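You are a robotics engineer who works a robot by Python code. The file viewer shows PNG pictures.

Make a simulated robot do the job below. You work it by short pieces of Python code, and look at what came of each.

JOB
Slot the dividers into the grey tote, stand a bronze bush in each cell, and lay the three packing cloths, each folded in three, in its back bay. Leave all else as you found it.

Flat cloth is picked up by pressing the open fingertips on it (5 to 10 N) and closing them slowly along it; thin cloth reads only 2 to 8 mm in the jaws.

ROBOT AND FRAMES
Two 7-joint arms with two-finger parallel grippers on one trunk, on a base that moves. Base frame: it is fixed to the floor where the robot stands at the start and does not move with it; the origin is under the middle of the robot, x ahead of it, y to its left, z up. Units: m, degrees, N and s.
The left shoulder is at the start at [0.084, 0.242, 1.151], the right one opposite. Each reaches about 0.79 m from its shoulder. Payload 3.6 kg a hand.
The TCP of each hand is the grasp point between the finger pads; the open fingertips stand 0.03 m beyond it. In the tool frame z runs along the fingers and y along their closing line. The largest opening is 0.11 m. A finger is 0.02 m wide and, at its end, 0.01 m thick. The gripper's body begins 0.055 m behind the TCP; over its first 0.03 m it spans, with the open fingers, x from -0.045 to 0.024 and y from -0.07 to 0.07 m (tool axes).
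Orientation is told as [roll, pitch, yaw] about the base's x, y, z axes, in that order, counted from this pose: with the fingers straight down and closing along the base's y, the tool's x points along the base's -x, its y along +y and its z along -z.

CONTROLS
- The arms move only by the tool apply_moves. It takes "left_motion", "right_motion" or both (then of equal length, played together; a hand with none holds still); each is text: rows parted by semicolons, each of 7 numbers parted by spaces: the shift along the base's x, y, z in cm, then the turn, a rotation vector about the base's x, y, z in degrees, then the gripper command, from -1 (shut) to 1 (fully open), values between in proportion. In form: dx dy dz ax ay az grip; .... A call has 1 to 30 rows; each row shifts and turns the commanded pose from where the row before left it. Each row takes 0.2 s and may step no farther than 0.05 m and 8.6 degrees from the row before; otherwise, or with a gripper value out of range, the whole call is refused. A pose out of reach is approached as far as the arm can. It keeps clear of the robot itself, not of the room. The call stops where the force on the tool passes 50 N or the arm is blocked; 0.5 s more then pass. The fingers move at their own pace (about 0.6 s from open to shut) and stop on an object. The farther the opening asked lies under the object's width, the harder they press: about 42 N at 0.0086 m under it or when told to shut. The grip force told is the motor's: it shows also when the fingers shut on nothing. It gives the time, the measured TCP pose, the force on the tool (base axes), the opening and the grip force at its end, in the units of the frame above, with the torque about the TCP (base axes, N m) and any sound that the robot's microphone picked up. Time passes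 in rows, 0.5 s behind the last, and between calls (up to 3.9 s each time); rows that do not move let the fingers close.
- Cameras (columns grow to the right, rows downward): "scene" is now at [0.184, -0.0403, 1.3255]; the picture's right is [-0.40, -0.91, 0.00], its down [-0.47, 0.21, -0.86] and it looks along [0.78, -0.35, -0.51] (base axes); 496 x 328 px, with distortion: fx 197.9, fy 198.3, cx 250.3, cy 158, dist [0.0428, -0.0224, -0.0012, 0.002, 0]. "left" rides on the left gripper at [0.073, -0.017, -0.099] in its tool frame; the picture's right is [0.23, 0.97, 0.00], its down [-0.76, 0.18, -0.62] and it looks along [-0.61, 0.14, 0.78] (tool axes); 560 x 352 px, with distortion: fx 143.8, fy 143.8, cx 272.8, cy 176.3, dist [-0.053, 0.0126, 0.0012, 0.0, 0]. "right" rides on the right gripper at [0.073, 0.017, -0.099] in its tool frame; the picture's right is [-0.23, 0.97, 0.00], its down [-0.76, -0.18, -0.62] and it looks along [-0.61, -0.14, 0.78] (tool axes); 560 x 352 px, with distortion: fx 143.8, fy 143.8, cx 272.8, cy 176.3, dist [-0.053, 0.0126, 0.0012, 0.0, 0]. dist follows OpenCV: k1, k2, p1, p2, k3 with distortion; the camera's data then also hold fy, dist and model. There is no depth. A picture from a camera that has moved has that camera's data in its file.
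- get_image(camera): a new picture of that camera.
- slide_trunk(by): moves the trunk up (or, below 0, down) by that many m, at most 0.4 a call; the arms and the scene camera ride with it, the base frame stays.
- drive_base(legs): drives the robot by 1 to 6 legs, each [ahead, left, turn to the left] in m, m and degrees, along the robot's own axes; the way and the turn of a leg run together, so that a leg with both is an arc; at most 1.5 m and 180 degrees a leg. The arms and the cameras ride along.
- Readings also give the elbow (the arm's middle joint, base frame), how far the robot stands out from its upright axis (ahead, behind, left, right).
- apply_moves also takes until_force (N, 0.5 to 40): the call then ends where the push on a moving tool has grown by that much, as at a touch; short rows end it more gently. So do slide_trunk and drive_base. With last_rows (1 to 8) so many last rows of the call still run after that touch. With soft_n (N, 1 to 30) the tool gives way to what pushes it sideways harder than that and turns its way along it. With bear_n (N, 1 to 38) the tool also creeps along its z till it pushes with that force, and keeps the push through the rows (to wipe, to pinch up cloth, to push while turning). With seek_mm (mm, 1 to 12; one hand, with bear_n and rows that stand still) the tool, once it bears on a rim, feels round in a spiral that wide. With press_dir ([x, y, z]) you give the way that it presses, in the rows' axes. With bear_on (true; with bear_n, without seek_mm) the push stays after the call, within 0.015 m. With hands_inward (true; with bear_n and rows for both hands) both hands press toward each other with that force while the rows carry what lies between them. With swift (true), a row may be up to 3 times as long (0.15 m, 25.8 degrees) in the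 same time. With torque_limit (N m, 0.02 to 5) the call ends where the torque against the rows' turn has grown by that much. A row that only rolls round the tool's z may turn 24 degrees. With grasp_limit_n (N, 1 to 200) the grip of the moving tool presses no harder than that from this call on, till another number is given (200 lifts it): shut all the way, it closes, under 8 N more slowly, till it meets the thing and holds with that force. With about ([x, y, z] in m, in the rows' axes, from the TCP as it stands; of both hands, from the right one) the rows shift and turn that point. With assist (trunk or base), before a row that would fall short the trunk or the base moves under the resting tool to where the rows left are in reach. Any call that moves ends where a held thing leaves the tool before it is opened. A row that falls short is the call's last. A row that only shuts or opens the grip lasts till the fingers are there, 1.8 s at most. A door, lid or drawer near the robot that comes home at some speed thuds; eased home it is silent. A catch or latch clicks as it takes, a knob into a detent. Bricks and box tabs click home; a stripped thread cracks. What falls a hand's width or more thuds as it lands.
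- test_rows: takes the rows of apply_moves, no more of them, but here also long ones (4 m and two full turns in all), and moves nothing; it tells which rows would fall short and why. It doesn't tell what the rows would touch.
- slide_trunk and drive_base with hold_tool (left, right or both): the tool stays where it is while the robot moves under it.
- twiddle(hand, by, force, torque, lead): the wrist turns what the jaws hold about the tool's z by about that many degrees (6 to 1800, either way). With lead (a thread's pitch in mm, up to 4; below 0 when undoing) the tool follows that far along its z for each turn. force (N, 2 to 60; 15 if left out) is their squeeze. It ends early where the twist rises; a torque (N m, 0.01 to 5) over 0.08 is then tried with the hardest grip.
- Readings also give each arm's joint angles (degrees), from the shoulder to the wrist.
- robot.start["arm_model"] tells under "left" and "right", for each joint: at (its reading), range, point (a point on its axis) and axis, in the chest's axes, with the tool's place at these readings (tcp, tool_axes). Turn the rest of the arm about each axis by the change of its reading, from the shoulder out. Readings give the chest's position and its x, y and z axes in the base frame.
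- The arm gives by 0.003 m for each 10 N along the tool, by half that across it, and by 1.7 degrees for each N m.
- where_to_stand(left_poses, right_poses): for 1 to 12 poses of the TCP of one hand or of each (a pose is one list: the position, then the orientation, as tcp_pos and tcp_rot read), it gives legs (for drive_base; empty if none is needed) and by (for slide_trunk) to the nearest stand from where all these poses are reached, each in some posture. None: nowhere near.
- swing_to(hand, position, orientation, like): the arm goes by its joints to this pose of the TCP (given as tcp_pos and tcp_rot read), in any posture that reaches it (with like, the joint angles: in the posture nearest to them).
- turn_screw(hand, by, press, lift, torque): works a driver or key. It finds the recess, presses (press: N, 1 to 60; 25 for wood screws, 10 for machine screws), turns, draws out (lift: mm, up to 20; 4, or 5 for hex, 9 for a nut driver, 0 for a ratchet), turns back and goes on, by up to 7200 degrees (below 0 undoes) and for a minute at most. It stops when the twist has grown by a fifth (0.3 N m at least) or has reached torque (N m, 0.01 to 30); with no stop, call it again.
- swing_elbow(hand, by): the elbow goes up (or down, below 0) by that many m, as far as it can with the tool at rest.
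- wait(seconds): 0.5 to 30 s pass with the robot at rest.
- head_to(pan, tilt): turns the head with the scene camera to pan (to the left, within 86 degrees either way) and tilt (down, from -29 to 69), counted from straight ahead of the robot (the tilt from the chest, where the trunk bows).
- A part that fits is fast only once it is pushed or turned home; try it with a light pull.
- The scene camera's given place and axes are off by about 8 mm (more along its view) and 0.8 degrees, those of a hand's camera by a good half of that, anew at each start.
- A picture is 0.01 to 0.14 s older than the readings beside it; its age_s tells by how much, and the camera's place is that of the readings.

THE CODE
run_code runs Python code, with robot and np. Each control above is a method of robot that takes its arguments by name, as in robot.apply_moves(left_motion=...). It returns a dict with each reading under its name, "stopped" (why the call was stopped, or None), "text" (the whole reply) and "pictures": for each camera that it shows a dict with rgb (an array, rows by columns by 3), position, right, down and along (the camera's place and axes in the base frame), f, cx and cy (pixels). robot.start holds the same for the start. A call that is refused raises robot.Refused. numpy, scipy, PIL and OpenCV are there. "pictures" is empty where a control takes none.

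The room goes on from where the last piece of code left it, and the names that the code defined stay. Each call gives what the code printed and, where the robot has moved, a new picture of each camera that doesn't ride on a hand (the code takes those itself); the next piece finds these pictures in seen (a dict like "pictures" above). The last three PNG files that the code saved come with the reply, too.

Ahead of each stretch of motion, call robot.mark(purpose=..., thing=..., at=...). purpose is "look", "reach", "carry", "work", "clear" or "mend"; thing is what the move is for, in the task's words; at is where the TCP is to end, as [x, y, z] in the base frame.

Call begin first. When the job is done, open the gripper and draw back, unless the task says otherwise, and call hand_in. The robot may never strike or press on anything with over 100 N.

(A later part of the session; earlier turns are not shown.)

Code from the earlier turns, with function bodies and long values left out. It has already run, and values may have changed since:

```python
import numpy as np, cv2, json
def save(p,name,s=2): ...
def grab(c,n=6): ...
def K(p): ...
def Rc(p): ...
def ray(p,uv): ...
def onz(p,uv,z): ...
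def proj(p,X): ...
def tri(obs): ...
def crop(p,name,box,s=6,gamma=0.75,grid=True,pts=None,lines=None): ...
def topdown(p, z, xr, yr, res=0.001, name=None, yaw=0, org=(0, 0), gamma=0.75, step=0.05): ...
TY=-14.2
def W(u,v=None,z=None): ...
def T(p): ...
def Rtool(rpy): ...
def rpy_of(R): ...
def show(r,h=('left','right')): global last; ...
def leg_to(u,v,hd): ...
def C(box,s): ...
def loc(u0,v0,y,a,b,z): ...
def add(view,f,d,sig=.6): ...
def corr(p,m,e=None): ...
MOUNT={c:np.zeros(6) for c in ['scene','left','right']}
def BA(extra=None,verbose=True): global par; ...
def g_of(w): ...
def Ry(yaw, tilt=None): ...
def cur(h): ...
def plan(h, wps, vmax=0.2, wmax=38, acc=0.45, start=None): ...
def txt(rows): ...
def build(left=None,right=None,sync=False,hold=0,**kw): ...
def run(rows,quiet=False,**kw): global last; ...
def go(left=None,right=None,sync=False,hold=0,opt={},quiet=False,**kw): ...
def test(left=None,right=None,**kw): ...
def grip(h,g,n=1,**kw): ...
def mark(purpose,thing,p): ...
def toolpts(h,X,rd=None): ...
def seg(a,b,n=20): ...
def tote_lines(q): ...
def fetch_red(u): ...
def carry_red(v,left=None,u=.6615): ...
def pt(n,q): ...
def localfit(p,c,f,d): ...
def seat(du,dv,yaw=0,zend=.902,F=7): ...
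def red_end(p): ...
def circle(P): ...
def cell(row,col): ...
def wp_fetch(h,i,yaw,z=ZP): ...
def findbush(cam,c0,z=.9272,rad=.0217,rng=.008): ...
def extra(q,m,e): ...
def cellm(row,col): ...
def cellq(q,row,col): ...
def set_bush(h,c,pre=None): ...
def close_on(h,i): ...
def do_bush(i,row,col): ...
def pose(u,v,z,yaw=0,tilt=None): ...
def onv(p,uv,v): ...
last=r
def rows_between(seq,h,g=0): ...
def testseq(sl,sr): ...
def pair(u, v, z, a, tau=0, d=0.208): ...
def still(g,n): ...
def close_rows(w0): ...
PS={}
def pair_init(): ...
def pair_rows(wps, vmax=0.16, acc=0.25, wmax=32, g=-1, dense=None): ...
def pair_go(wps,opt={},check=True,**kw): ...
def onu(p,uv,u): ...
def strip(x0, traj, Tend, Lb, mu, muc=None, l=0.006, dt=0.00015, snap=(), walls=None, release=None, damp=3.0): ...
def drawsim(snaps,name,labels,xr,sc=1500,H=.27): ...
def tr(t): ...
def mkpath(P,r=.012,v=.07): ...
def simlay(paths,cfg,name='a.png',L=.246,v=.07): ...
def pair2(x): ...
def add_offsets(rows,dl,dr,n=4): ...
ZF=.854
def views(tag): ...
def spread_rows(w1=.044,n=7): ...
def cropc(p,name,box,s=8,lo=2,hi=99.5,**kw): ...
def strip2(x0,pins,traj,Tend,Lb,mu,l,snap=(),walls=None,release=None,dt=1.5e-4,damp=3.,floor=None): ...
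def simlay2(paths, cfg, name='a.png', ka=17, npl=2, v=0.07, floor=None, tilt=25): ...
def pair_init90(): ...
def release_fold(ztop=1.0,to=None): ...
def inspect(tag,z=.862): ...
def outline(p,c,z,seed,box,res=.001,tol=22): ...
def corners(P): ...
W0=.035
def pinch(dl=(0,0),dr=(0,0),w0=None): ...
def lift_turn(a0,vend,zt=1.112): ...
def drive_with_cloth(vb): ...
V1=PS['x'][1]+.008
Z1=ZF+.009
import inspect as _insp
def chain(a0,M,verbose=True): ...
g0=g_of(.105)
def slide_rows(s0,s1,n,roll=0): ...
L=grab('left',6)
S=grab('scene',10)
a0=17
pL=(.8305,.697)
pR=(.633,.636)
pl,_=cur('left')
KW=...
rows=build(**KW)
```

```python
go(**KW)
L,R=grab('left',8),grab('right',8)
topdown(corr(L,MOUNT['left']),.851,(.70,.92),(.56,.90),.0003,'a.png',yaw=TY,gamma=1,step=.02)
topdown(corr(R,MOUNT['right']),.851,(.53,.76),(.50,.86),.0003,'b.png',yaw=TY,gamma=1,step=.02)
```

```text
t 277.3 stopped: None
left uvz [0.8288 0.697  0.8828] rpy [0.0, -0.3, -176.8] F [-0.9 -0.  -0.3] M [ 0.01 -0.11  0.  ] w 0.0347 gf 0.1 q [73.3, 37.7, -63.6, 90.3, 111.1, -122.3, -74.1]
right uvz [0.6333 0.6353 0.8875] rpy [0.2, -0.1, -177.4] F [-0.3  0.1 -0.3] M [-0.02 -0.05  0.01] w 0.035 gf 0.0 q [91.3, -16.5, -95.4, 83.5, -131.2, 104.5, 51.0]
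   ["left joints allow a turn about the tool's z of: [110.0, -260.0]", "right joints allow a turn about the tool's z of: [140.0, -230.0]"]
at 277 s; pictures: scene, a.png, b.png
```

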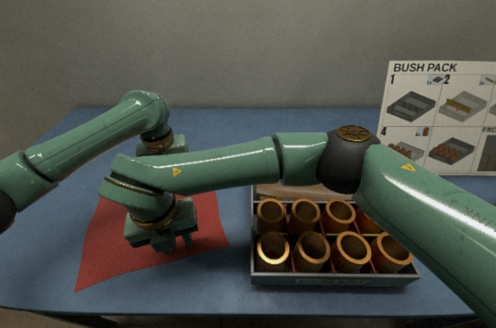

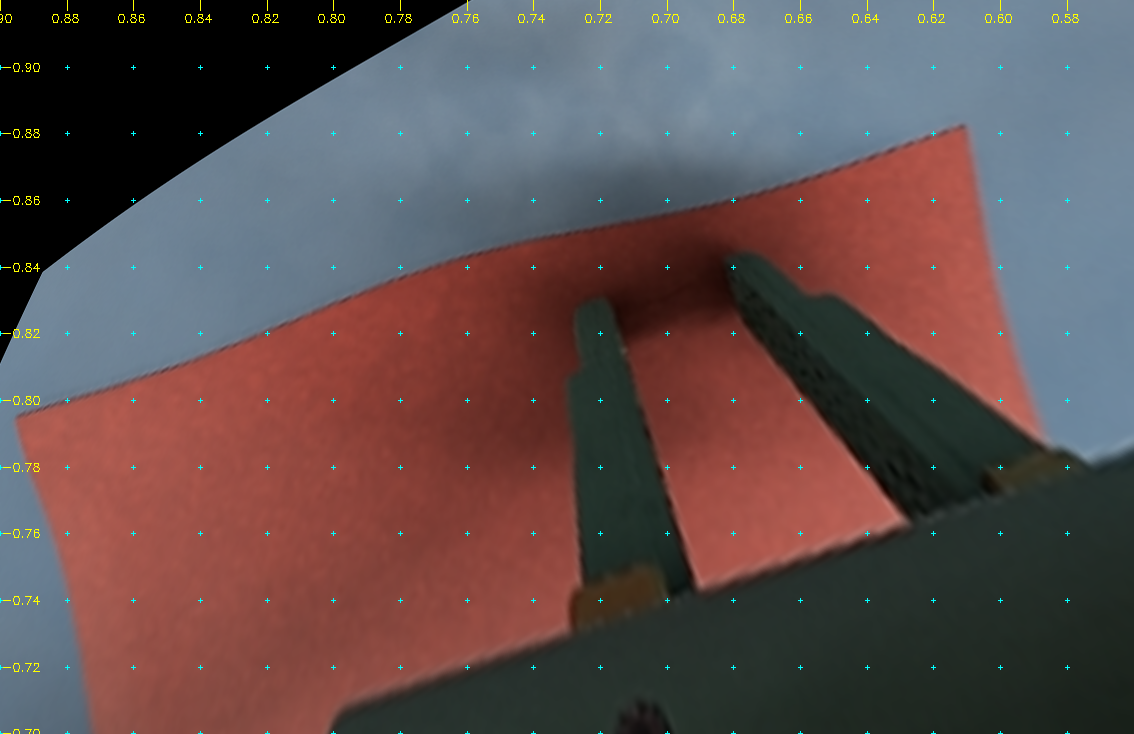

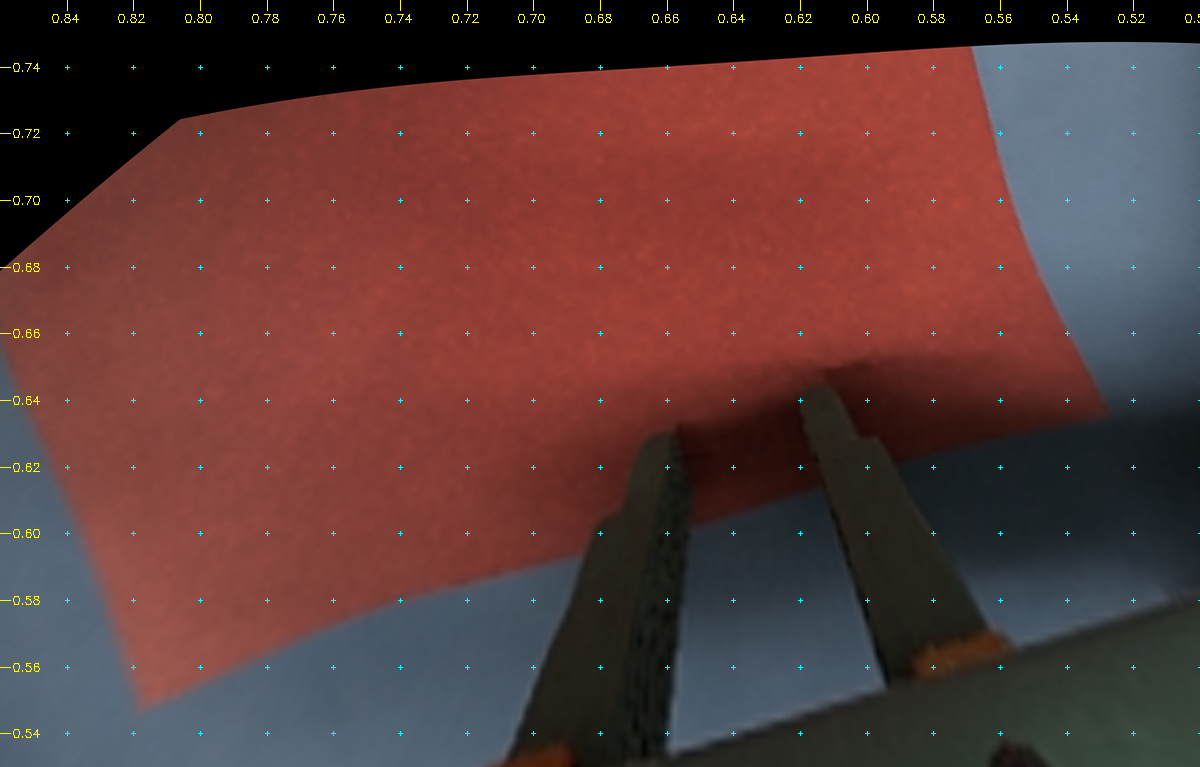

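```python
mark('work','pink packing cloth',(*pL,.878))
r=pinch((0,0),(.0005,-.002))
L,R=grab('left',6),grab('right',6)
crop(L,'a.png',(130,0,430,230),4,gamma=.8); crop(R,'b.png',(130,0,430,230),4,gamma=.8)
```

```text
t 278.5 stopped: None
left uvz [0.8291 0.6972 0.8781] rpy [-0.2, 0.1, -176.8] F [0.2 0.6 7.8] M [ 0.12 -0.05  0.  ] w 0.0347 gf 0.1 q [72.6, 37.4, -63.6, 89.9, 109.8, -121.7, -74.7]
right uvz [0.6339 0.633  0.8805] rpy [0.1, -0.1, -177.4] F [-0.  -0.7  8.8] M [-0.08  0.01  0.  ] w 0.035 gf 0.0 q [90.5, -16.2, -96.0, 83.4, -131.5, 103.8, 51.0]
   ["left joints allow a turn about the tool's z of: [100.0, -260.0]", "right joints allow a turn about the tool's z of: [140.0, -230.0]"]
t 285.9 stopped: None
left uvz [0.8285 0.6966 0.8779] rpy [0.3, 0.0, -177.2] F [-2.5  0.3  6.6] M [0.05 0.05 0.01] w 0.0023 gf 33.0 q [72.3, 37.6, -63.2, 90.1, 109.7, -121.2, -75.5]
right uvz [0.6338 0.6331 0.8806] rpy [0.0, 0.2, -177.4] F [ 0.1 -0.4  7.4] M [-0.08 -0.03  0.01] w 0.0026 gf 6.7 q [90.5, -16.1, -96.0, 83.6, -131.6, 103.6, 51.2]
   ["left joints allow a turn about the tool's z of: [100.0, -260.0]", "right joints allow a turn about the tool's z of: [140.0, -230.0]"]
at 286 s; pictures: scene, a.png, b.png
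```

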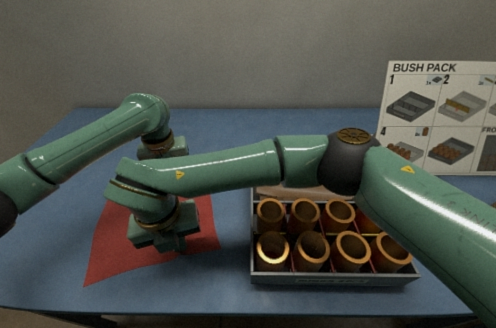

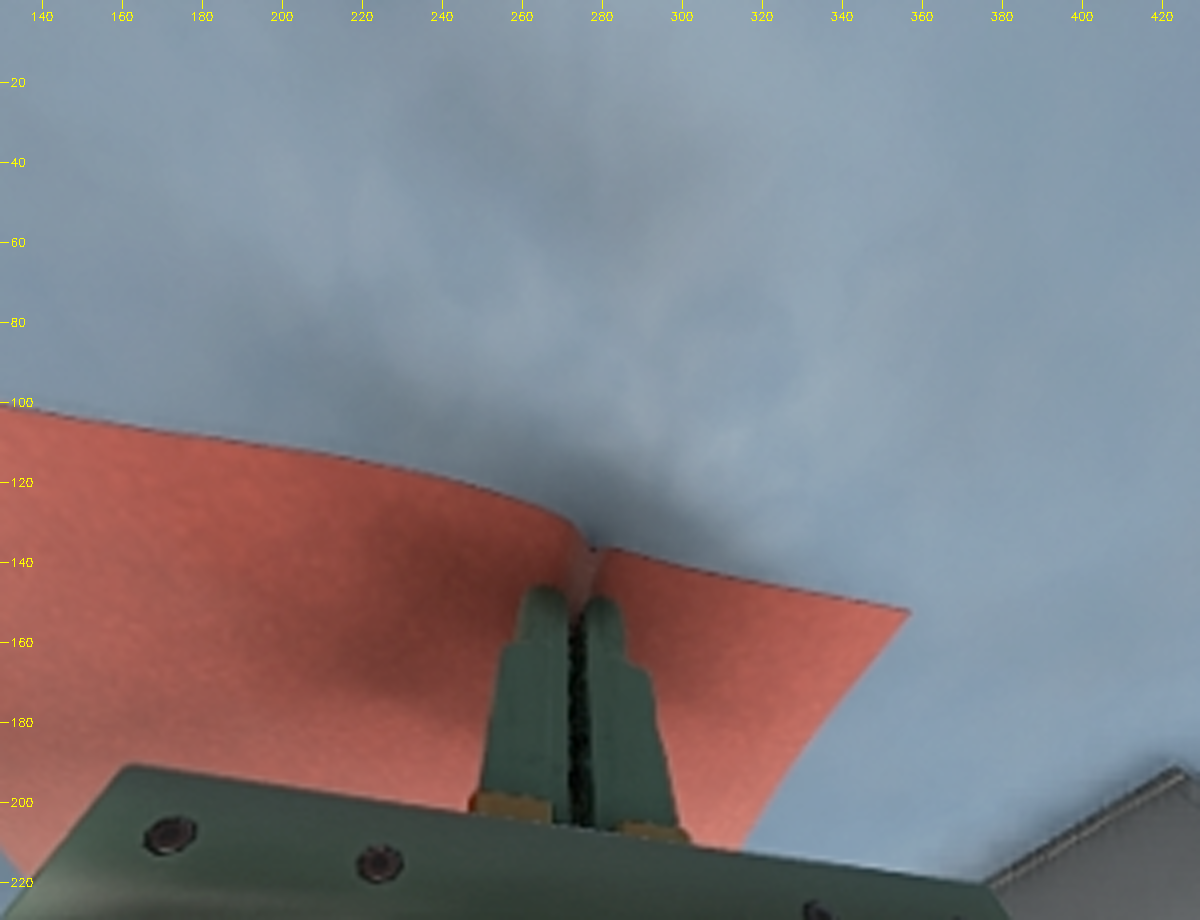

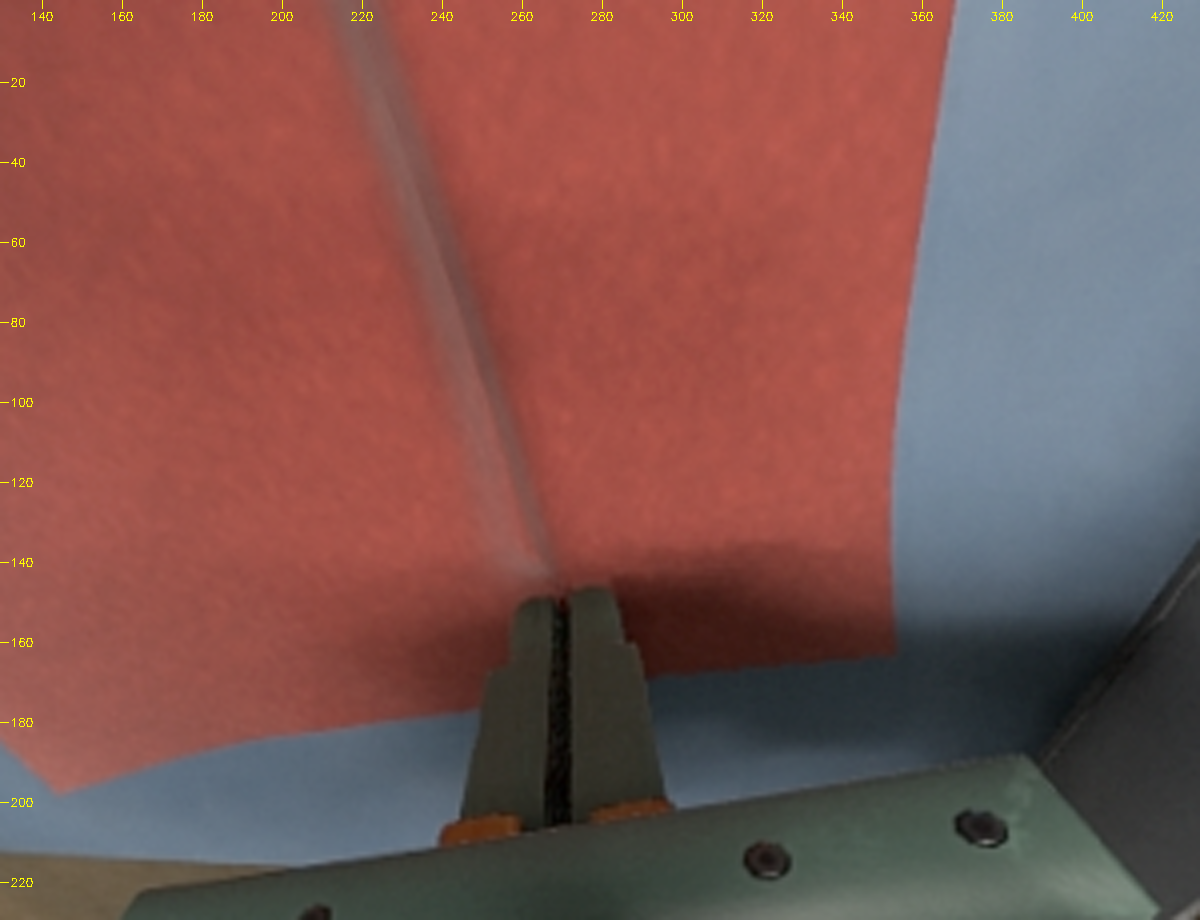

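```python
t=robot.get_image('right')['text']; print([l for l in t.split('\n') if 'finger' in l or 'width' in l] or t)
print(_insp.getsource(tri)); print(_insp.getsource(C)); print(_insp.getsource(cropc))
crop(L52,'a.png',(130,0,430,230),4,gamma=.7); crop(R52,'b.png',(130,0,430,230),4,gamma=.7); cropc(S52,'c.png',(245,145,395,215),9,lo=3)
print(Z1, V1)
```

```text
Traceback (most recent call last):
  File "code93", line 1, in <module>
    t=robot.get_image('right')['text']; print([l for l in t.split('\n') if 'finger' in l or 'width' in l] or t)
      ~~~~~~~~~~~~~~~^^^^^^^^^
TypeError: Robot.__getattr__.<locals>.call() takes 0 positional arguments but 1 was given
at 286 s; pictures: none, as the robot has not moved
```

```python
t=robot.get_image(camera='right')['text']; print([l for l in t.split('\n') if 'finger' in l or 'width' in l] or t)
crop(L52,'a.png',(130,0,430,230),4,gamma=.7); crop(R52,'b.png',(130,0,430,230),4,gamma=.7); cropc(S52,'c.png',(245,145,395,215),9,lo=3)
print(Z1, V1)
```

```text
taken
0.863 0.339835826143333
at 286 s; pictures: a.png, b.png, c.png
```

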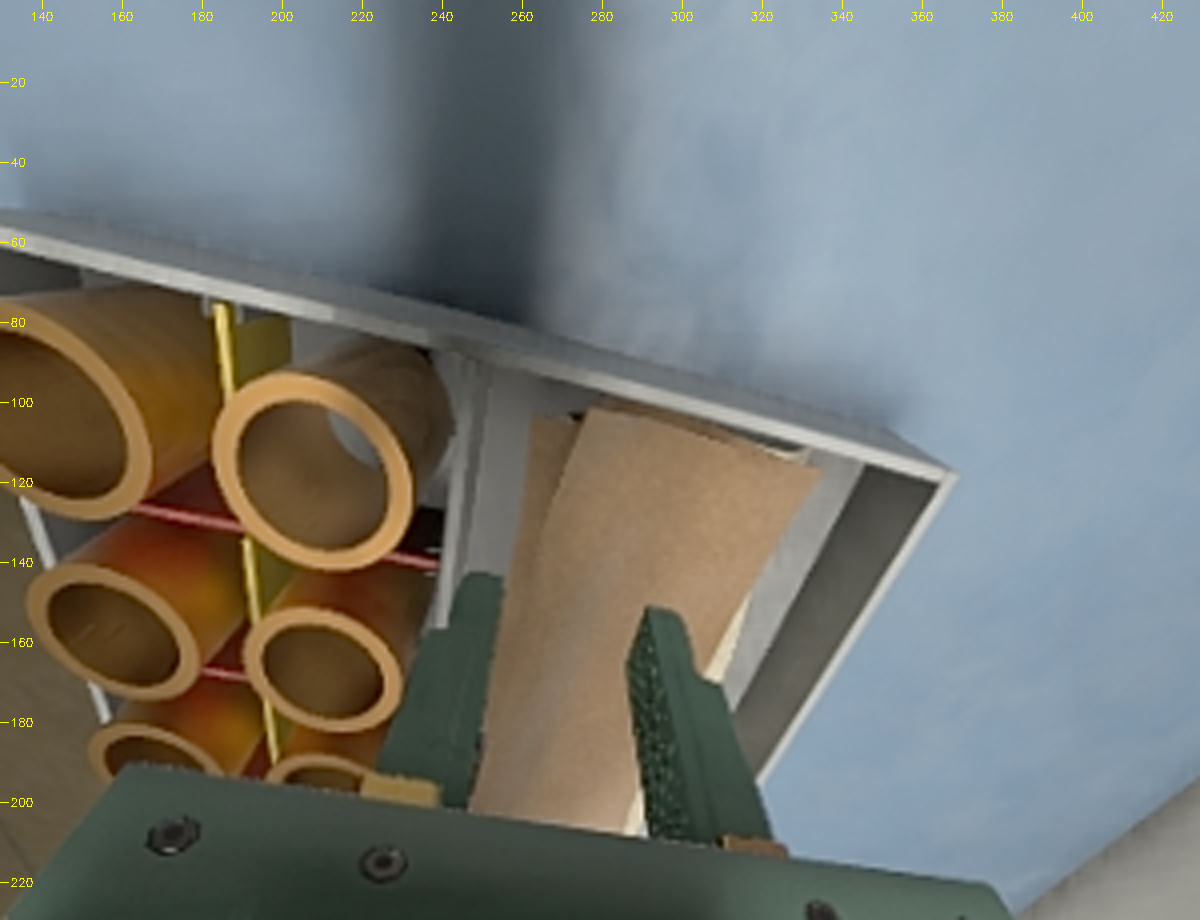

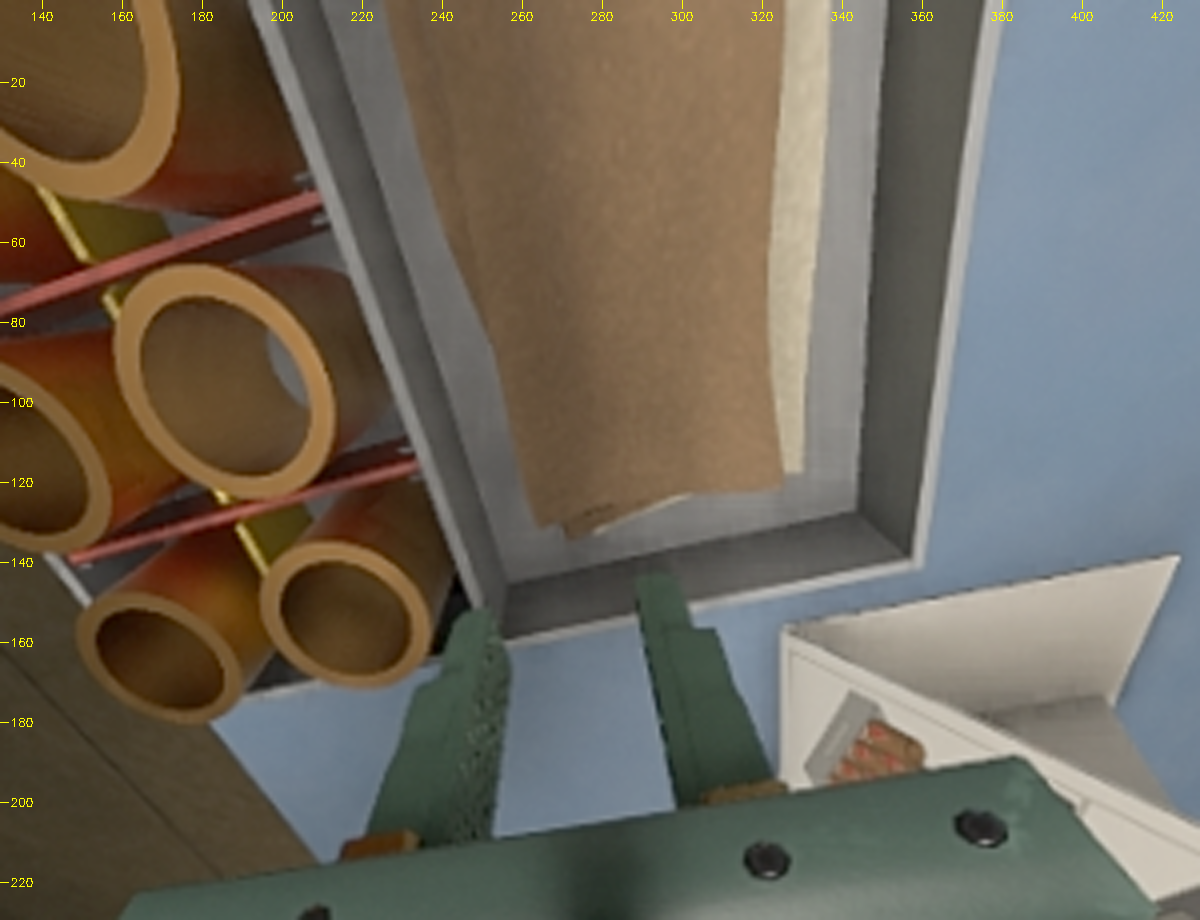

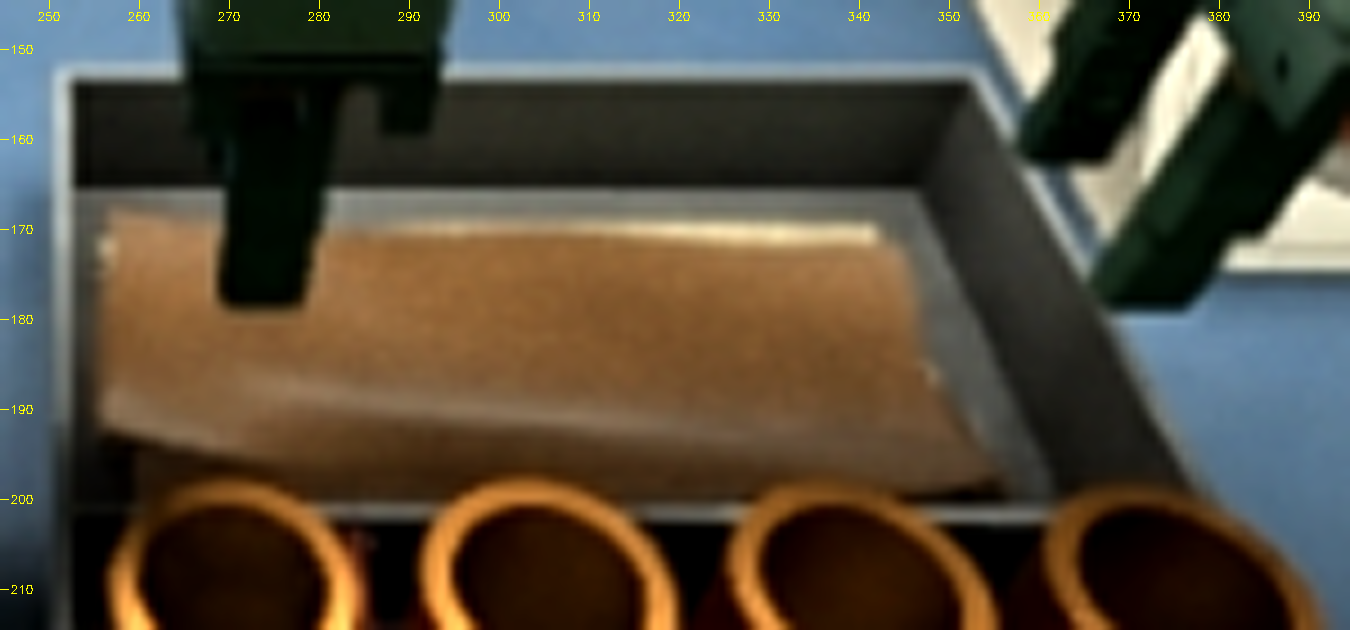

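```python
cL,cR,cS=corr(L52,MOUNT['left']),corr(R52,MOUNT['right']),corr(S52,MOUNT['scene'])
a=C((130,0),4); s=C((245,145),9)
def tt(n,obs):
    X,res=tri([(p,np.array(uv)) for p,uv in obs]); print(n,T(X).round(4),res)
tt('tote FL rim',[(cL,a(950,477)),(cS,s(65,74))])
tt('tote FR rim',[(cR,a(918,563)),(cS,s(973,72))])
tt('floor FR',[(cR,a(856,511)),(cS,s(918,190))])
tt('brown FL',[(cL,a(824,468)),(cS,s(108,208))])
tt('brown NL fold',[(cL,a(590,408)),(cS,s(102,418))])
tt('brown FR',[(cR,a(783,486)),(cS,s(908,250))])
tt('cream FR',[(cR,a(802,471)),(cS,s(877,226))])
tt('brown NR fold',[(cR,a(540,527)),(cS,s(1005,482))])
print(last['text'])
```

```text
tote FL rim [0.8887 0.4771 0.8955] [array([-0. ,  0.8]), array([-0.3,  0.2])]
tote FR rim [0.8712 0.1943 0.9134] [array([ 0.1, -0.7]), array([ 0.4, -0. ])]
floor FR [0.8692 0.1944 0.8619] [array([ 0.2, -0.6]), array([0.4, 0. ])]
brown FL [0.8575 0.463  0.8649] [array([-0. ,  0.7]), array([-0.3,  0.1])]
brown NL fold [0.7585 0.467  0.8871] [array([-0. ,  0.5]), array([-0.2,  0.1])]
brown FR [0.8362 0.2131 0.8699] [array([-0.1,  0.4]), array([-0.3, -0. ])]
cream FR [0.8429 0.2201 0.8733] [array([ 0.1, -0.5]), array([0.3, 0. ])]
brown NR fold [0.7403 0.2242 0.8852] [array([ 0. , -0.1]), array([0.1, 0. ])]
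time_s: 285.9
left_tcp_pos: [0.9741, 0.4721, 0.8779]
left_tcp_rot: [0.3, 0.0, -177.2]
left_contact_force: [-2.3, 0.9, 6.6]
left_mean force: [-1.92, 0.37, 6.87]
left_torque: [0.06, 0.04, 0.01]
left_gripper_width: 0.0023
left_finger_force: 33.0
left_joint angles: [72.3, 37.6, -63.2, 90.1, 109.7, -121.2, -75.5]
left_elbow: [0.8079, 0.7079, 1.038]
right_tcp_pos: [0.7697, 0.4583, 0.8806]
right_tcp_rot: [0.0, 0.2, -177.4]
right_contact_force: [0.0, -0.4, 7.4]
right_mean force: [0.09, -0.23, 7.18]
right_torque: [-0.09, -0.01, 0.01]
right_gripper_width: 0.0026
right_finger_force: 6.7
right_joint angles: [90.5, -16.1, -96.0, 83.6, -131.6, 103.6, 51.2]
right_elbow: [0.7219, 0.1738, 1.097]
left joints allow a turn about the tool's z of: [100.0, -260.0]
right joints allow a turn about the tool's z of: [140.0, -230.0]
trunk travel left (down, up): [-0.266, 0.497]
robot x, y, heading: [0.396, 0.3868, -14.3]
stands out: [0.63, 0.32, 0.49, 0.31]
chest position: [0.4559, 0.373, 1.153]
chest axes: [[0.9535, -0.2426, -0.1791], [0.2467, 0.9691, 0.0002], [0.1735, -0.0444, 0.9838]]
head pan, tilt: [0.1, 45.0]
at 286 s; pictures: none, as the robot has not moved
```

```python
mark('carry','pink packing cloth',(.766,.44,1.15))
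pair_init(); PS['x'][3]=a0; PS['da']-=a0; PS['x'][2]-=.003; u,v=PS['x'][:2]; print(PS)
rows,x=pair_rows([(u,v,.91,a0,0,.02),(u+.01,v-.002,1.03,a0+12,6,.05),(.757,.635,1.118,70,14,.03),(.766,.55,1.128,90,18,.04),(.768,.34,1.122,90,18)],vmax=.17,wmax=36,acc=.2)
n=len(rows['left']); k=n//2
rows['left'][4:4+k,:3]+=W(0,-.0015,-.002)*100/k; rows['right'][4:4+k,:3]+=W(-.005,.0015,0)*100/k
t=robot.test_rows(left_motion=txt(rows['left'][:30]),right_motion=txt(rows['right'][:30]))['text']; print(n,t)
assert 'every row is in reach' in t and n<=30
run(rows); PS['x']=x
views('53')
```

```text
{'x': array([ 0.7311,  0.6649,  0.8463, 17.    ,  0.    ]), 'd': np.float64(0.20486532161398116), 'dz': np.float64(-0.0013500000000000179), 'da': np.float64(1.0624445308110282), 'a0': 0}
25 every row is in reach
t 291.4 stopped: None
left uvz [0.7591 0.441  1.1482] rpy [18.2, -0.5, -103.9] F [-0.2 -2.4  0.2] M [-0.14 -0.01 -0.1 ] w 0.0023 gf 33.2 q [126.2, 7.1, -86.5, 90.8, 136.0, -115.3, 33.0]
right uvz [0.7543 0.2379 1.152 ] rpy [18.0, 0.2, -104.2] F [-0.4  3.  -0.6] M [ 0.06 -0.09  0.01] w 0.0026 gf 6.2 q [135.1, 53.2, -96.2, 114.7, -114.7, 112.6, -65.7]
   ["left joints allow a turn about the tool's z of: [240.0, -180.0]", "right joints allow a turn about the tool's z of: [270.0, -110.0]"]
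at 292 s; pictures: scene, a.png, b.png, c.png
```

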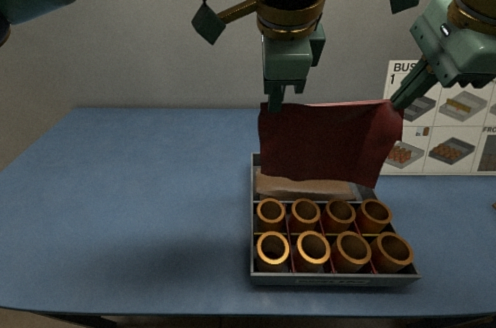

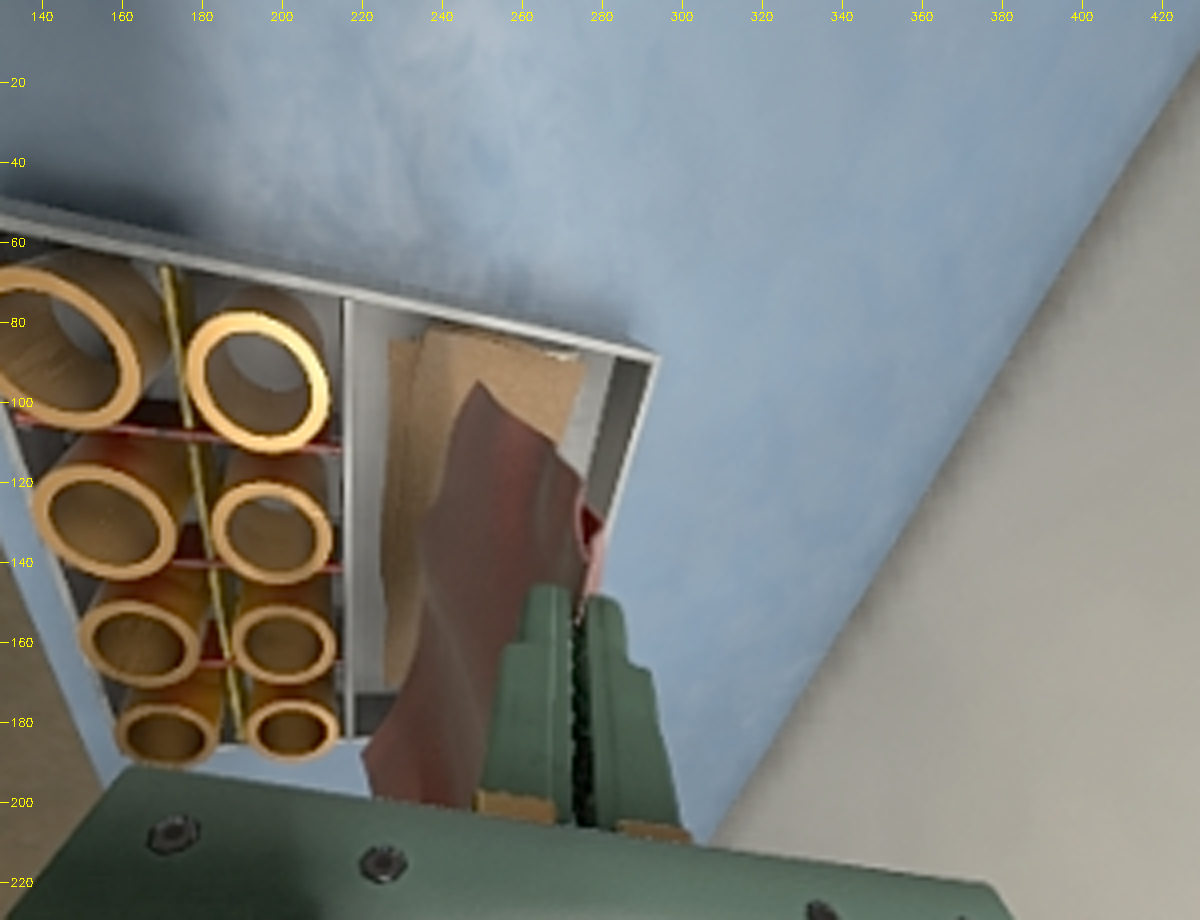

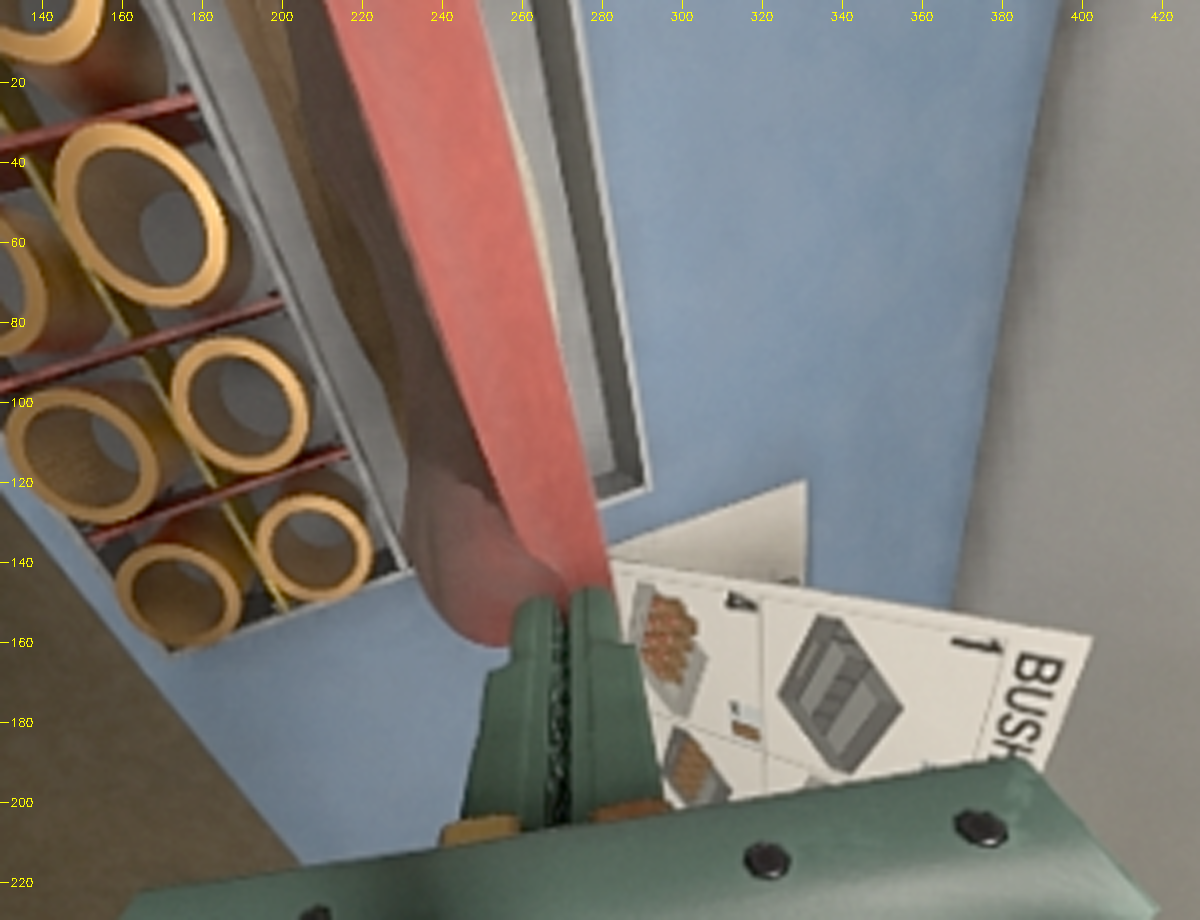

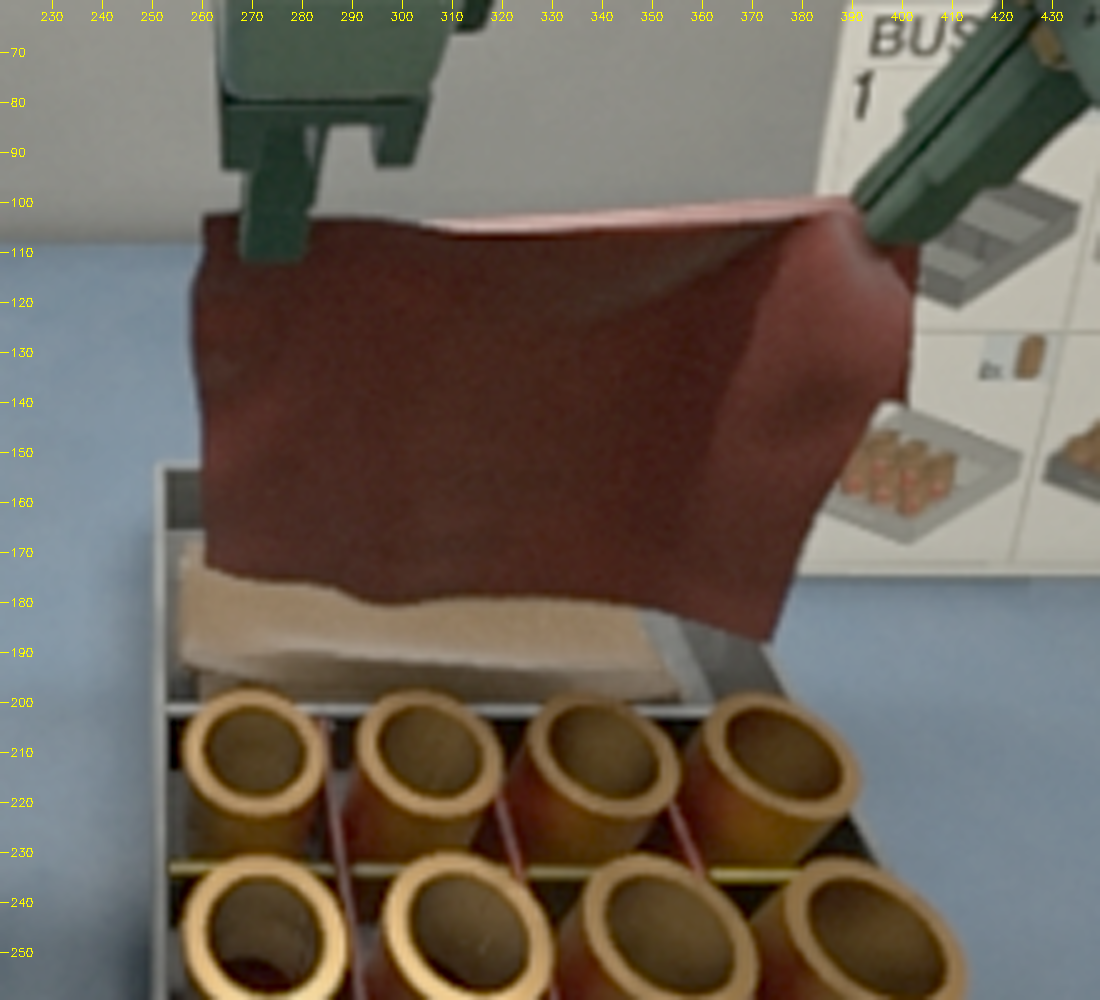

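```python
cL,cR,cS=corr(L53,MOUNT['left']),corr(R53,MOUNT['right']),corr(S53,MOUNT['scene'])
a=C((130,0),4); s=C((220,60),5)
tt('tote FL rim',[(cL,a(657,357)),(cS,s(159,466))])
tt('pink BL',[(cL,a(478,380)),(cS,s(206,567))])
tt('pink BR',[(cL,a(361,753)),(cS,s(772,642))])
tt('pink Bmid',[(cL,a(421,530)),(cS,s(380,604))])
tt('brown FL',[(cL,a(586,362)),(cS,s(186,541))])
tt('brown NL',[(cL,a(425,332)),(cS,s(181,660))])
for X,Y in ((206,567),(300,583),(380,604),(500,598),(600,601),(700,618),(772,642)):
    print(X,Y,[T(onz(cS,np.array(s(X,Y)),z)).round(3) for z in (.93,.938,.945)])
print(PS)
```

```text
tote FL rim [0.8826 0.4787 0.9011] [array([-0. ,  0.8]), array([-0.5,  0.2])]
pink BL [0.7765 0.4564 0.9344] [array([0.1, 0.9]), array([-0.6,  0.2])]
pink BR [0.7244 0.2165 0.9454] [array([0.2, 0.5]), array([-0.6,  0.4])]
pink Bmid [0.7559 0.3759 0.9317] [array([0.1, 0.7]), array([-0.6,  0.3])]
brown FL [0.8543 0.4634 0.8676] [array([-0.,  1.]), array([-0.7,  0.2])]
brown NL [0.7556 0.4668 0.8887] [array([0. , 0.1]), array([-0.1,  0. ])]
206 567 [array([[0.781, 0.455, 0.93 ]]), array([[0.774, 0.455, 0.938]]), array([[0.768, 0.456, 0.945]])]
300 583 [array([[0.771, 0.41 , 0.93 ]]), array([[0.764, 0.412, 0.938]]), array([[0.758, 0.413, 0.945]])]
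380 604 [array([[0.758, 0.374, 0.93 ]]), array([[0.752, 0.376, 0.938]]), array([[0.746, 0.378, 0.945]])]
500 598 [array([[0.762, 0.317, 0.93 ]]), array([[0.755, 0.321, 0.938]]), array([[0.75 , 0.324, 0.945]])]
600 601 [array([[0.76 , 0.271, 0.93 ]]), array([[0.754, 0.276, 0.938]]), array([[0.748, 0.28 , 0.945]])]
700 618 [array([[0.75 , 0.229, 0.93 ]]), array([[0.744, 0.235, 0.938]]), array([[0.739, 0.24 , 0.945]])]
772 642 [array([[0.737, 0.203, 0.93 ]]), array([[0.731, 0.209, 0.938]]), array([[0.726, 0.214, 0.945]])]
{'x': array([ 0.768,  0.34 ,  1.122, 90.   , 18.   ]), 'd': np.float64(0.20486532161398116), 'dz': np.float64(-0.0013500000000000179), 'da': np.float64(1.0624445308110282), 'a0': 0}
at 292 s; pictures: none, as the robot has not moved
```

```python
FLO=([.72,.738,.746,.756,.77,.80,.83,.85,.86,.877],[0,0,.018,.029,.030,.022,.018,.013,0,0])
def mk(u0,uf,hfar,ufar=.868,hend=.043):
    return [(u0+.004,.262),(u0,.222),(u0+.026,.201),(ufar,hfar),(ufar+.008,hfar+.008),(.815,.093),(uf+.007,hend+.012),(uf,hend)]
paths=[mk(.766,.765,.120),mk(.772,.768,.122),mk(.766,.765,.126)]
import time; t0=time.time()
o=simlay2(paths,[(.012,.5),(.015,.8),(.018,.6)],floor=FLO,tilt=12); print(time.time()-t0)
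```

```text
0 (0.012, 0.5) end 0.773  crease1 s 0.090 u 0.859  crease2 s 0.192 u 0.761  top edge u 0.860  hmax 0.041
0 (0.015, 0.8) end 0.772  crease1 s 0.090 u 0.859  crease2 s 0.192 u 0.768  top edge u 0.865  hmax 0.046
0 (0.018, 0.6) end 0.774  crease1 s 0.102 u 0.867  crease2 s 0.192 u 0.787  top edge u 0.877  hmax 0.042
1 (0.012, 0.5) end 0.787  crease1 s 0.090 u 0.865  crease2 s 0.192 u 0.769  top edge u 0.867  hmax 0.041
1 (0.015, 0.8) end 0.783  crease1 s 0.090 u 0.866  crease2 s 0.192 u 0.771  top edge u 0.868  hmax 0.044
1 (0.018, 0.6) end 0.793  crease1 s 0.090 u 0.875  crease2 s 0.192 u 0.783  top edge u 0.877  hmax 0.044
2 (0.012, 0.5) end 0.774  crease1 s 0.090 u 0.859  crease2 s 0.192 u 0.760  top edge u 0.860  hmax 0.041
2 (0.015, 0.8) end 0.773  crease1 s 0.090 u 0.860  crease2 s 0.192 u 0.768  top edge u 0.865  hmax 0.046
2 (0.018, 0.6) end 0.777  crease1 s 0.096 u 0.868  crease2 s 0.192 u 0.787  top edge u 0.877  hmax 0.042
24.83902907371521
at 292 s; pictures: a.png
```

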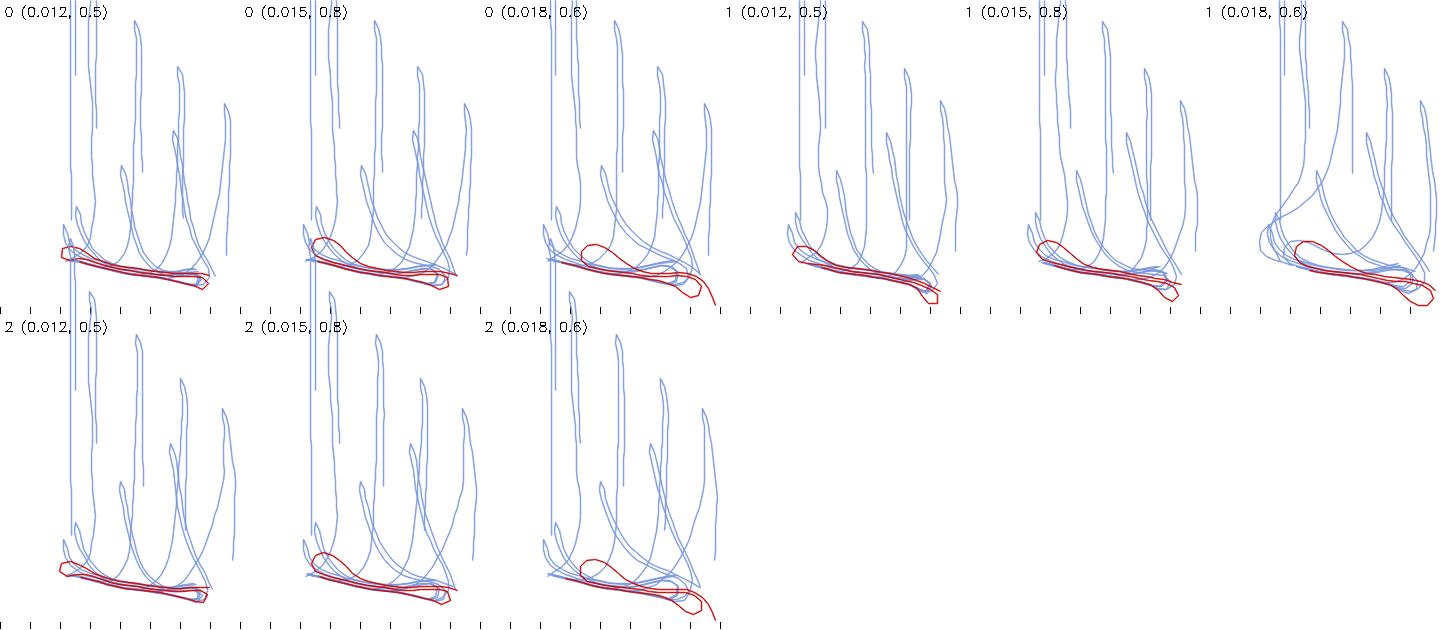

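```python
V1=.338
mark('work','pink packing cloth',(.86,.44,ZF+.152))
PS['da']=0; PS['dz']=0
rows,x=pair_rows([(.769,V1,ZF+.248,96,18,.01),(.764,V1,ZF+.220,96,16,.01),(.789,V1,ZF+.200,95,14,.012),(.864,V1,ZF+.123,91,10)],vmax=.07,acc=.1)
rows['left'][:3,:3]+=W(0,-.0008,0)*100/3; rows['right'][:3,:3]+=W(0,.0008,0)*100/3
t=robot.test_rows(left_motion=txt(rows['left']),right_motion=txt(rows['right']))['text']; print(len(rows['left']),t)
assert 'every row is in reach' in t
run(rows); PS['x']=x
views('54')
```

```text
18 every row is in reach
t 295.7 stopped: None
left uvz [0.8572 0.4386 1.0032] rpy [10.2, -0.4, -102.8] F [-0.3 -1.3  0. ] M [-0.05 -0.06 -0.03] w 0.0023 gf 32.7 q [105.1, 1.2, -88.3, 68.0, 118.9, -108.4, 13.0]
right uvz [0.8552 0.2372 1.0072] rpy [10.2, 0.0, -103.4] F [-0.6  1.5 -0.6] M [-0.01 -0.09  0.  ] w 0.0026 gf 5.7 q [114.8, 43.5, -101.5, 94.0, -117.1, 97.1, -70.4]
   ["left joints allow a turn about the tool's z of: [200.0, -190.0]", "right joints allow a turn about the tool's z of: [270.0, -100.0]"]
at 297 s; pictures: scene, a.png, b.png, c.png
```

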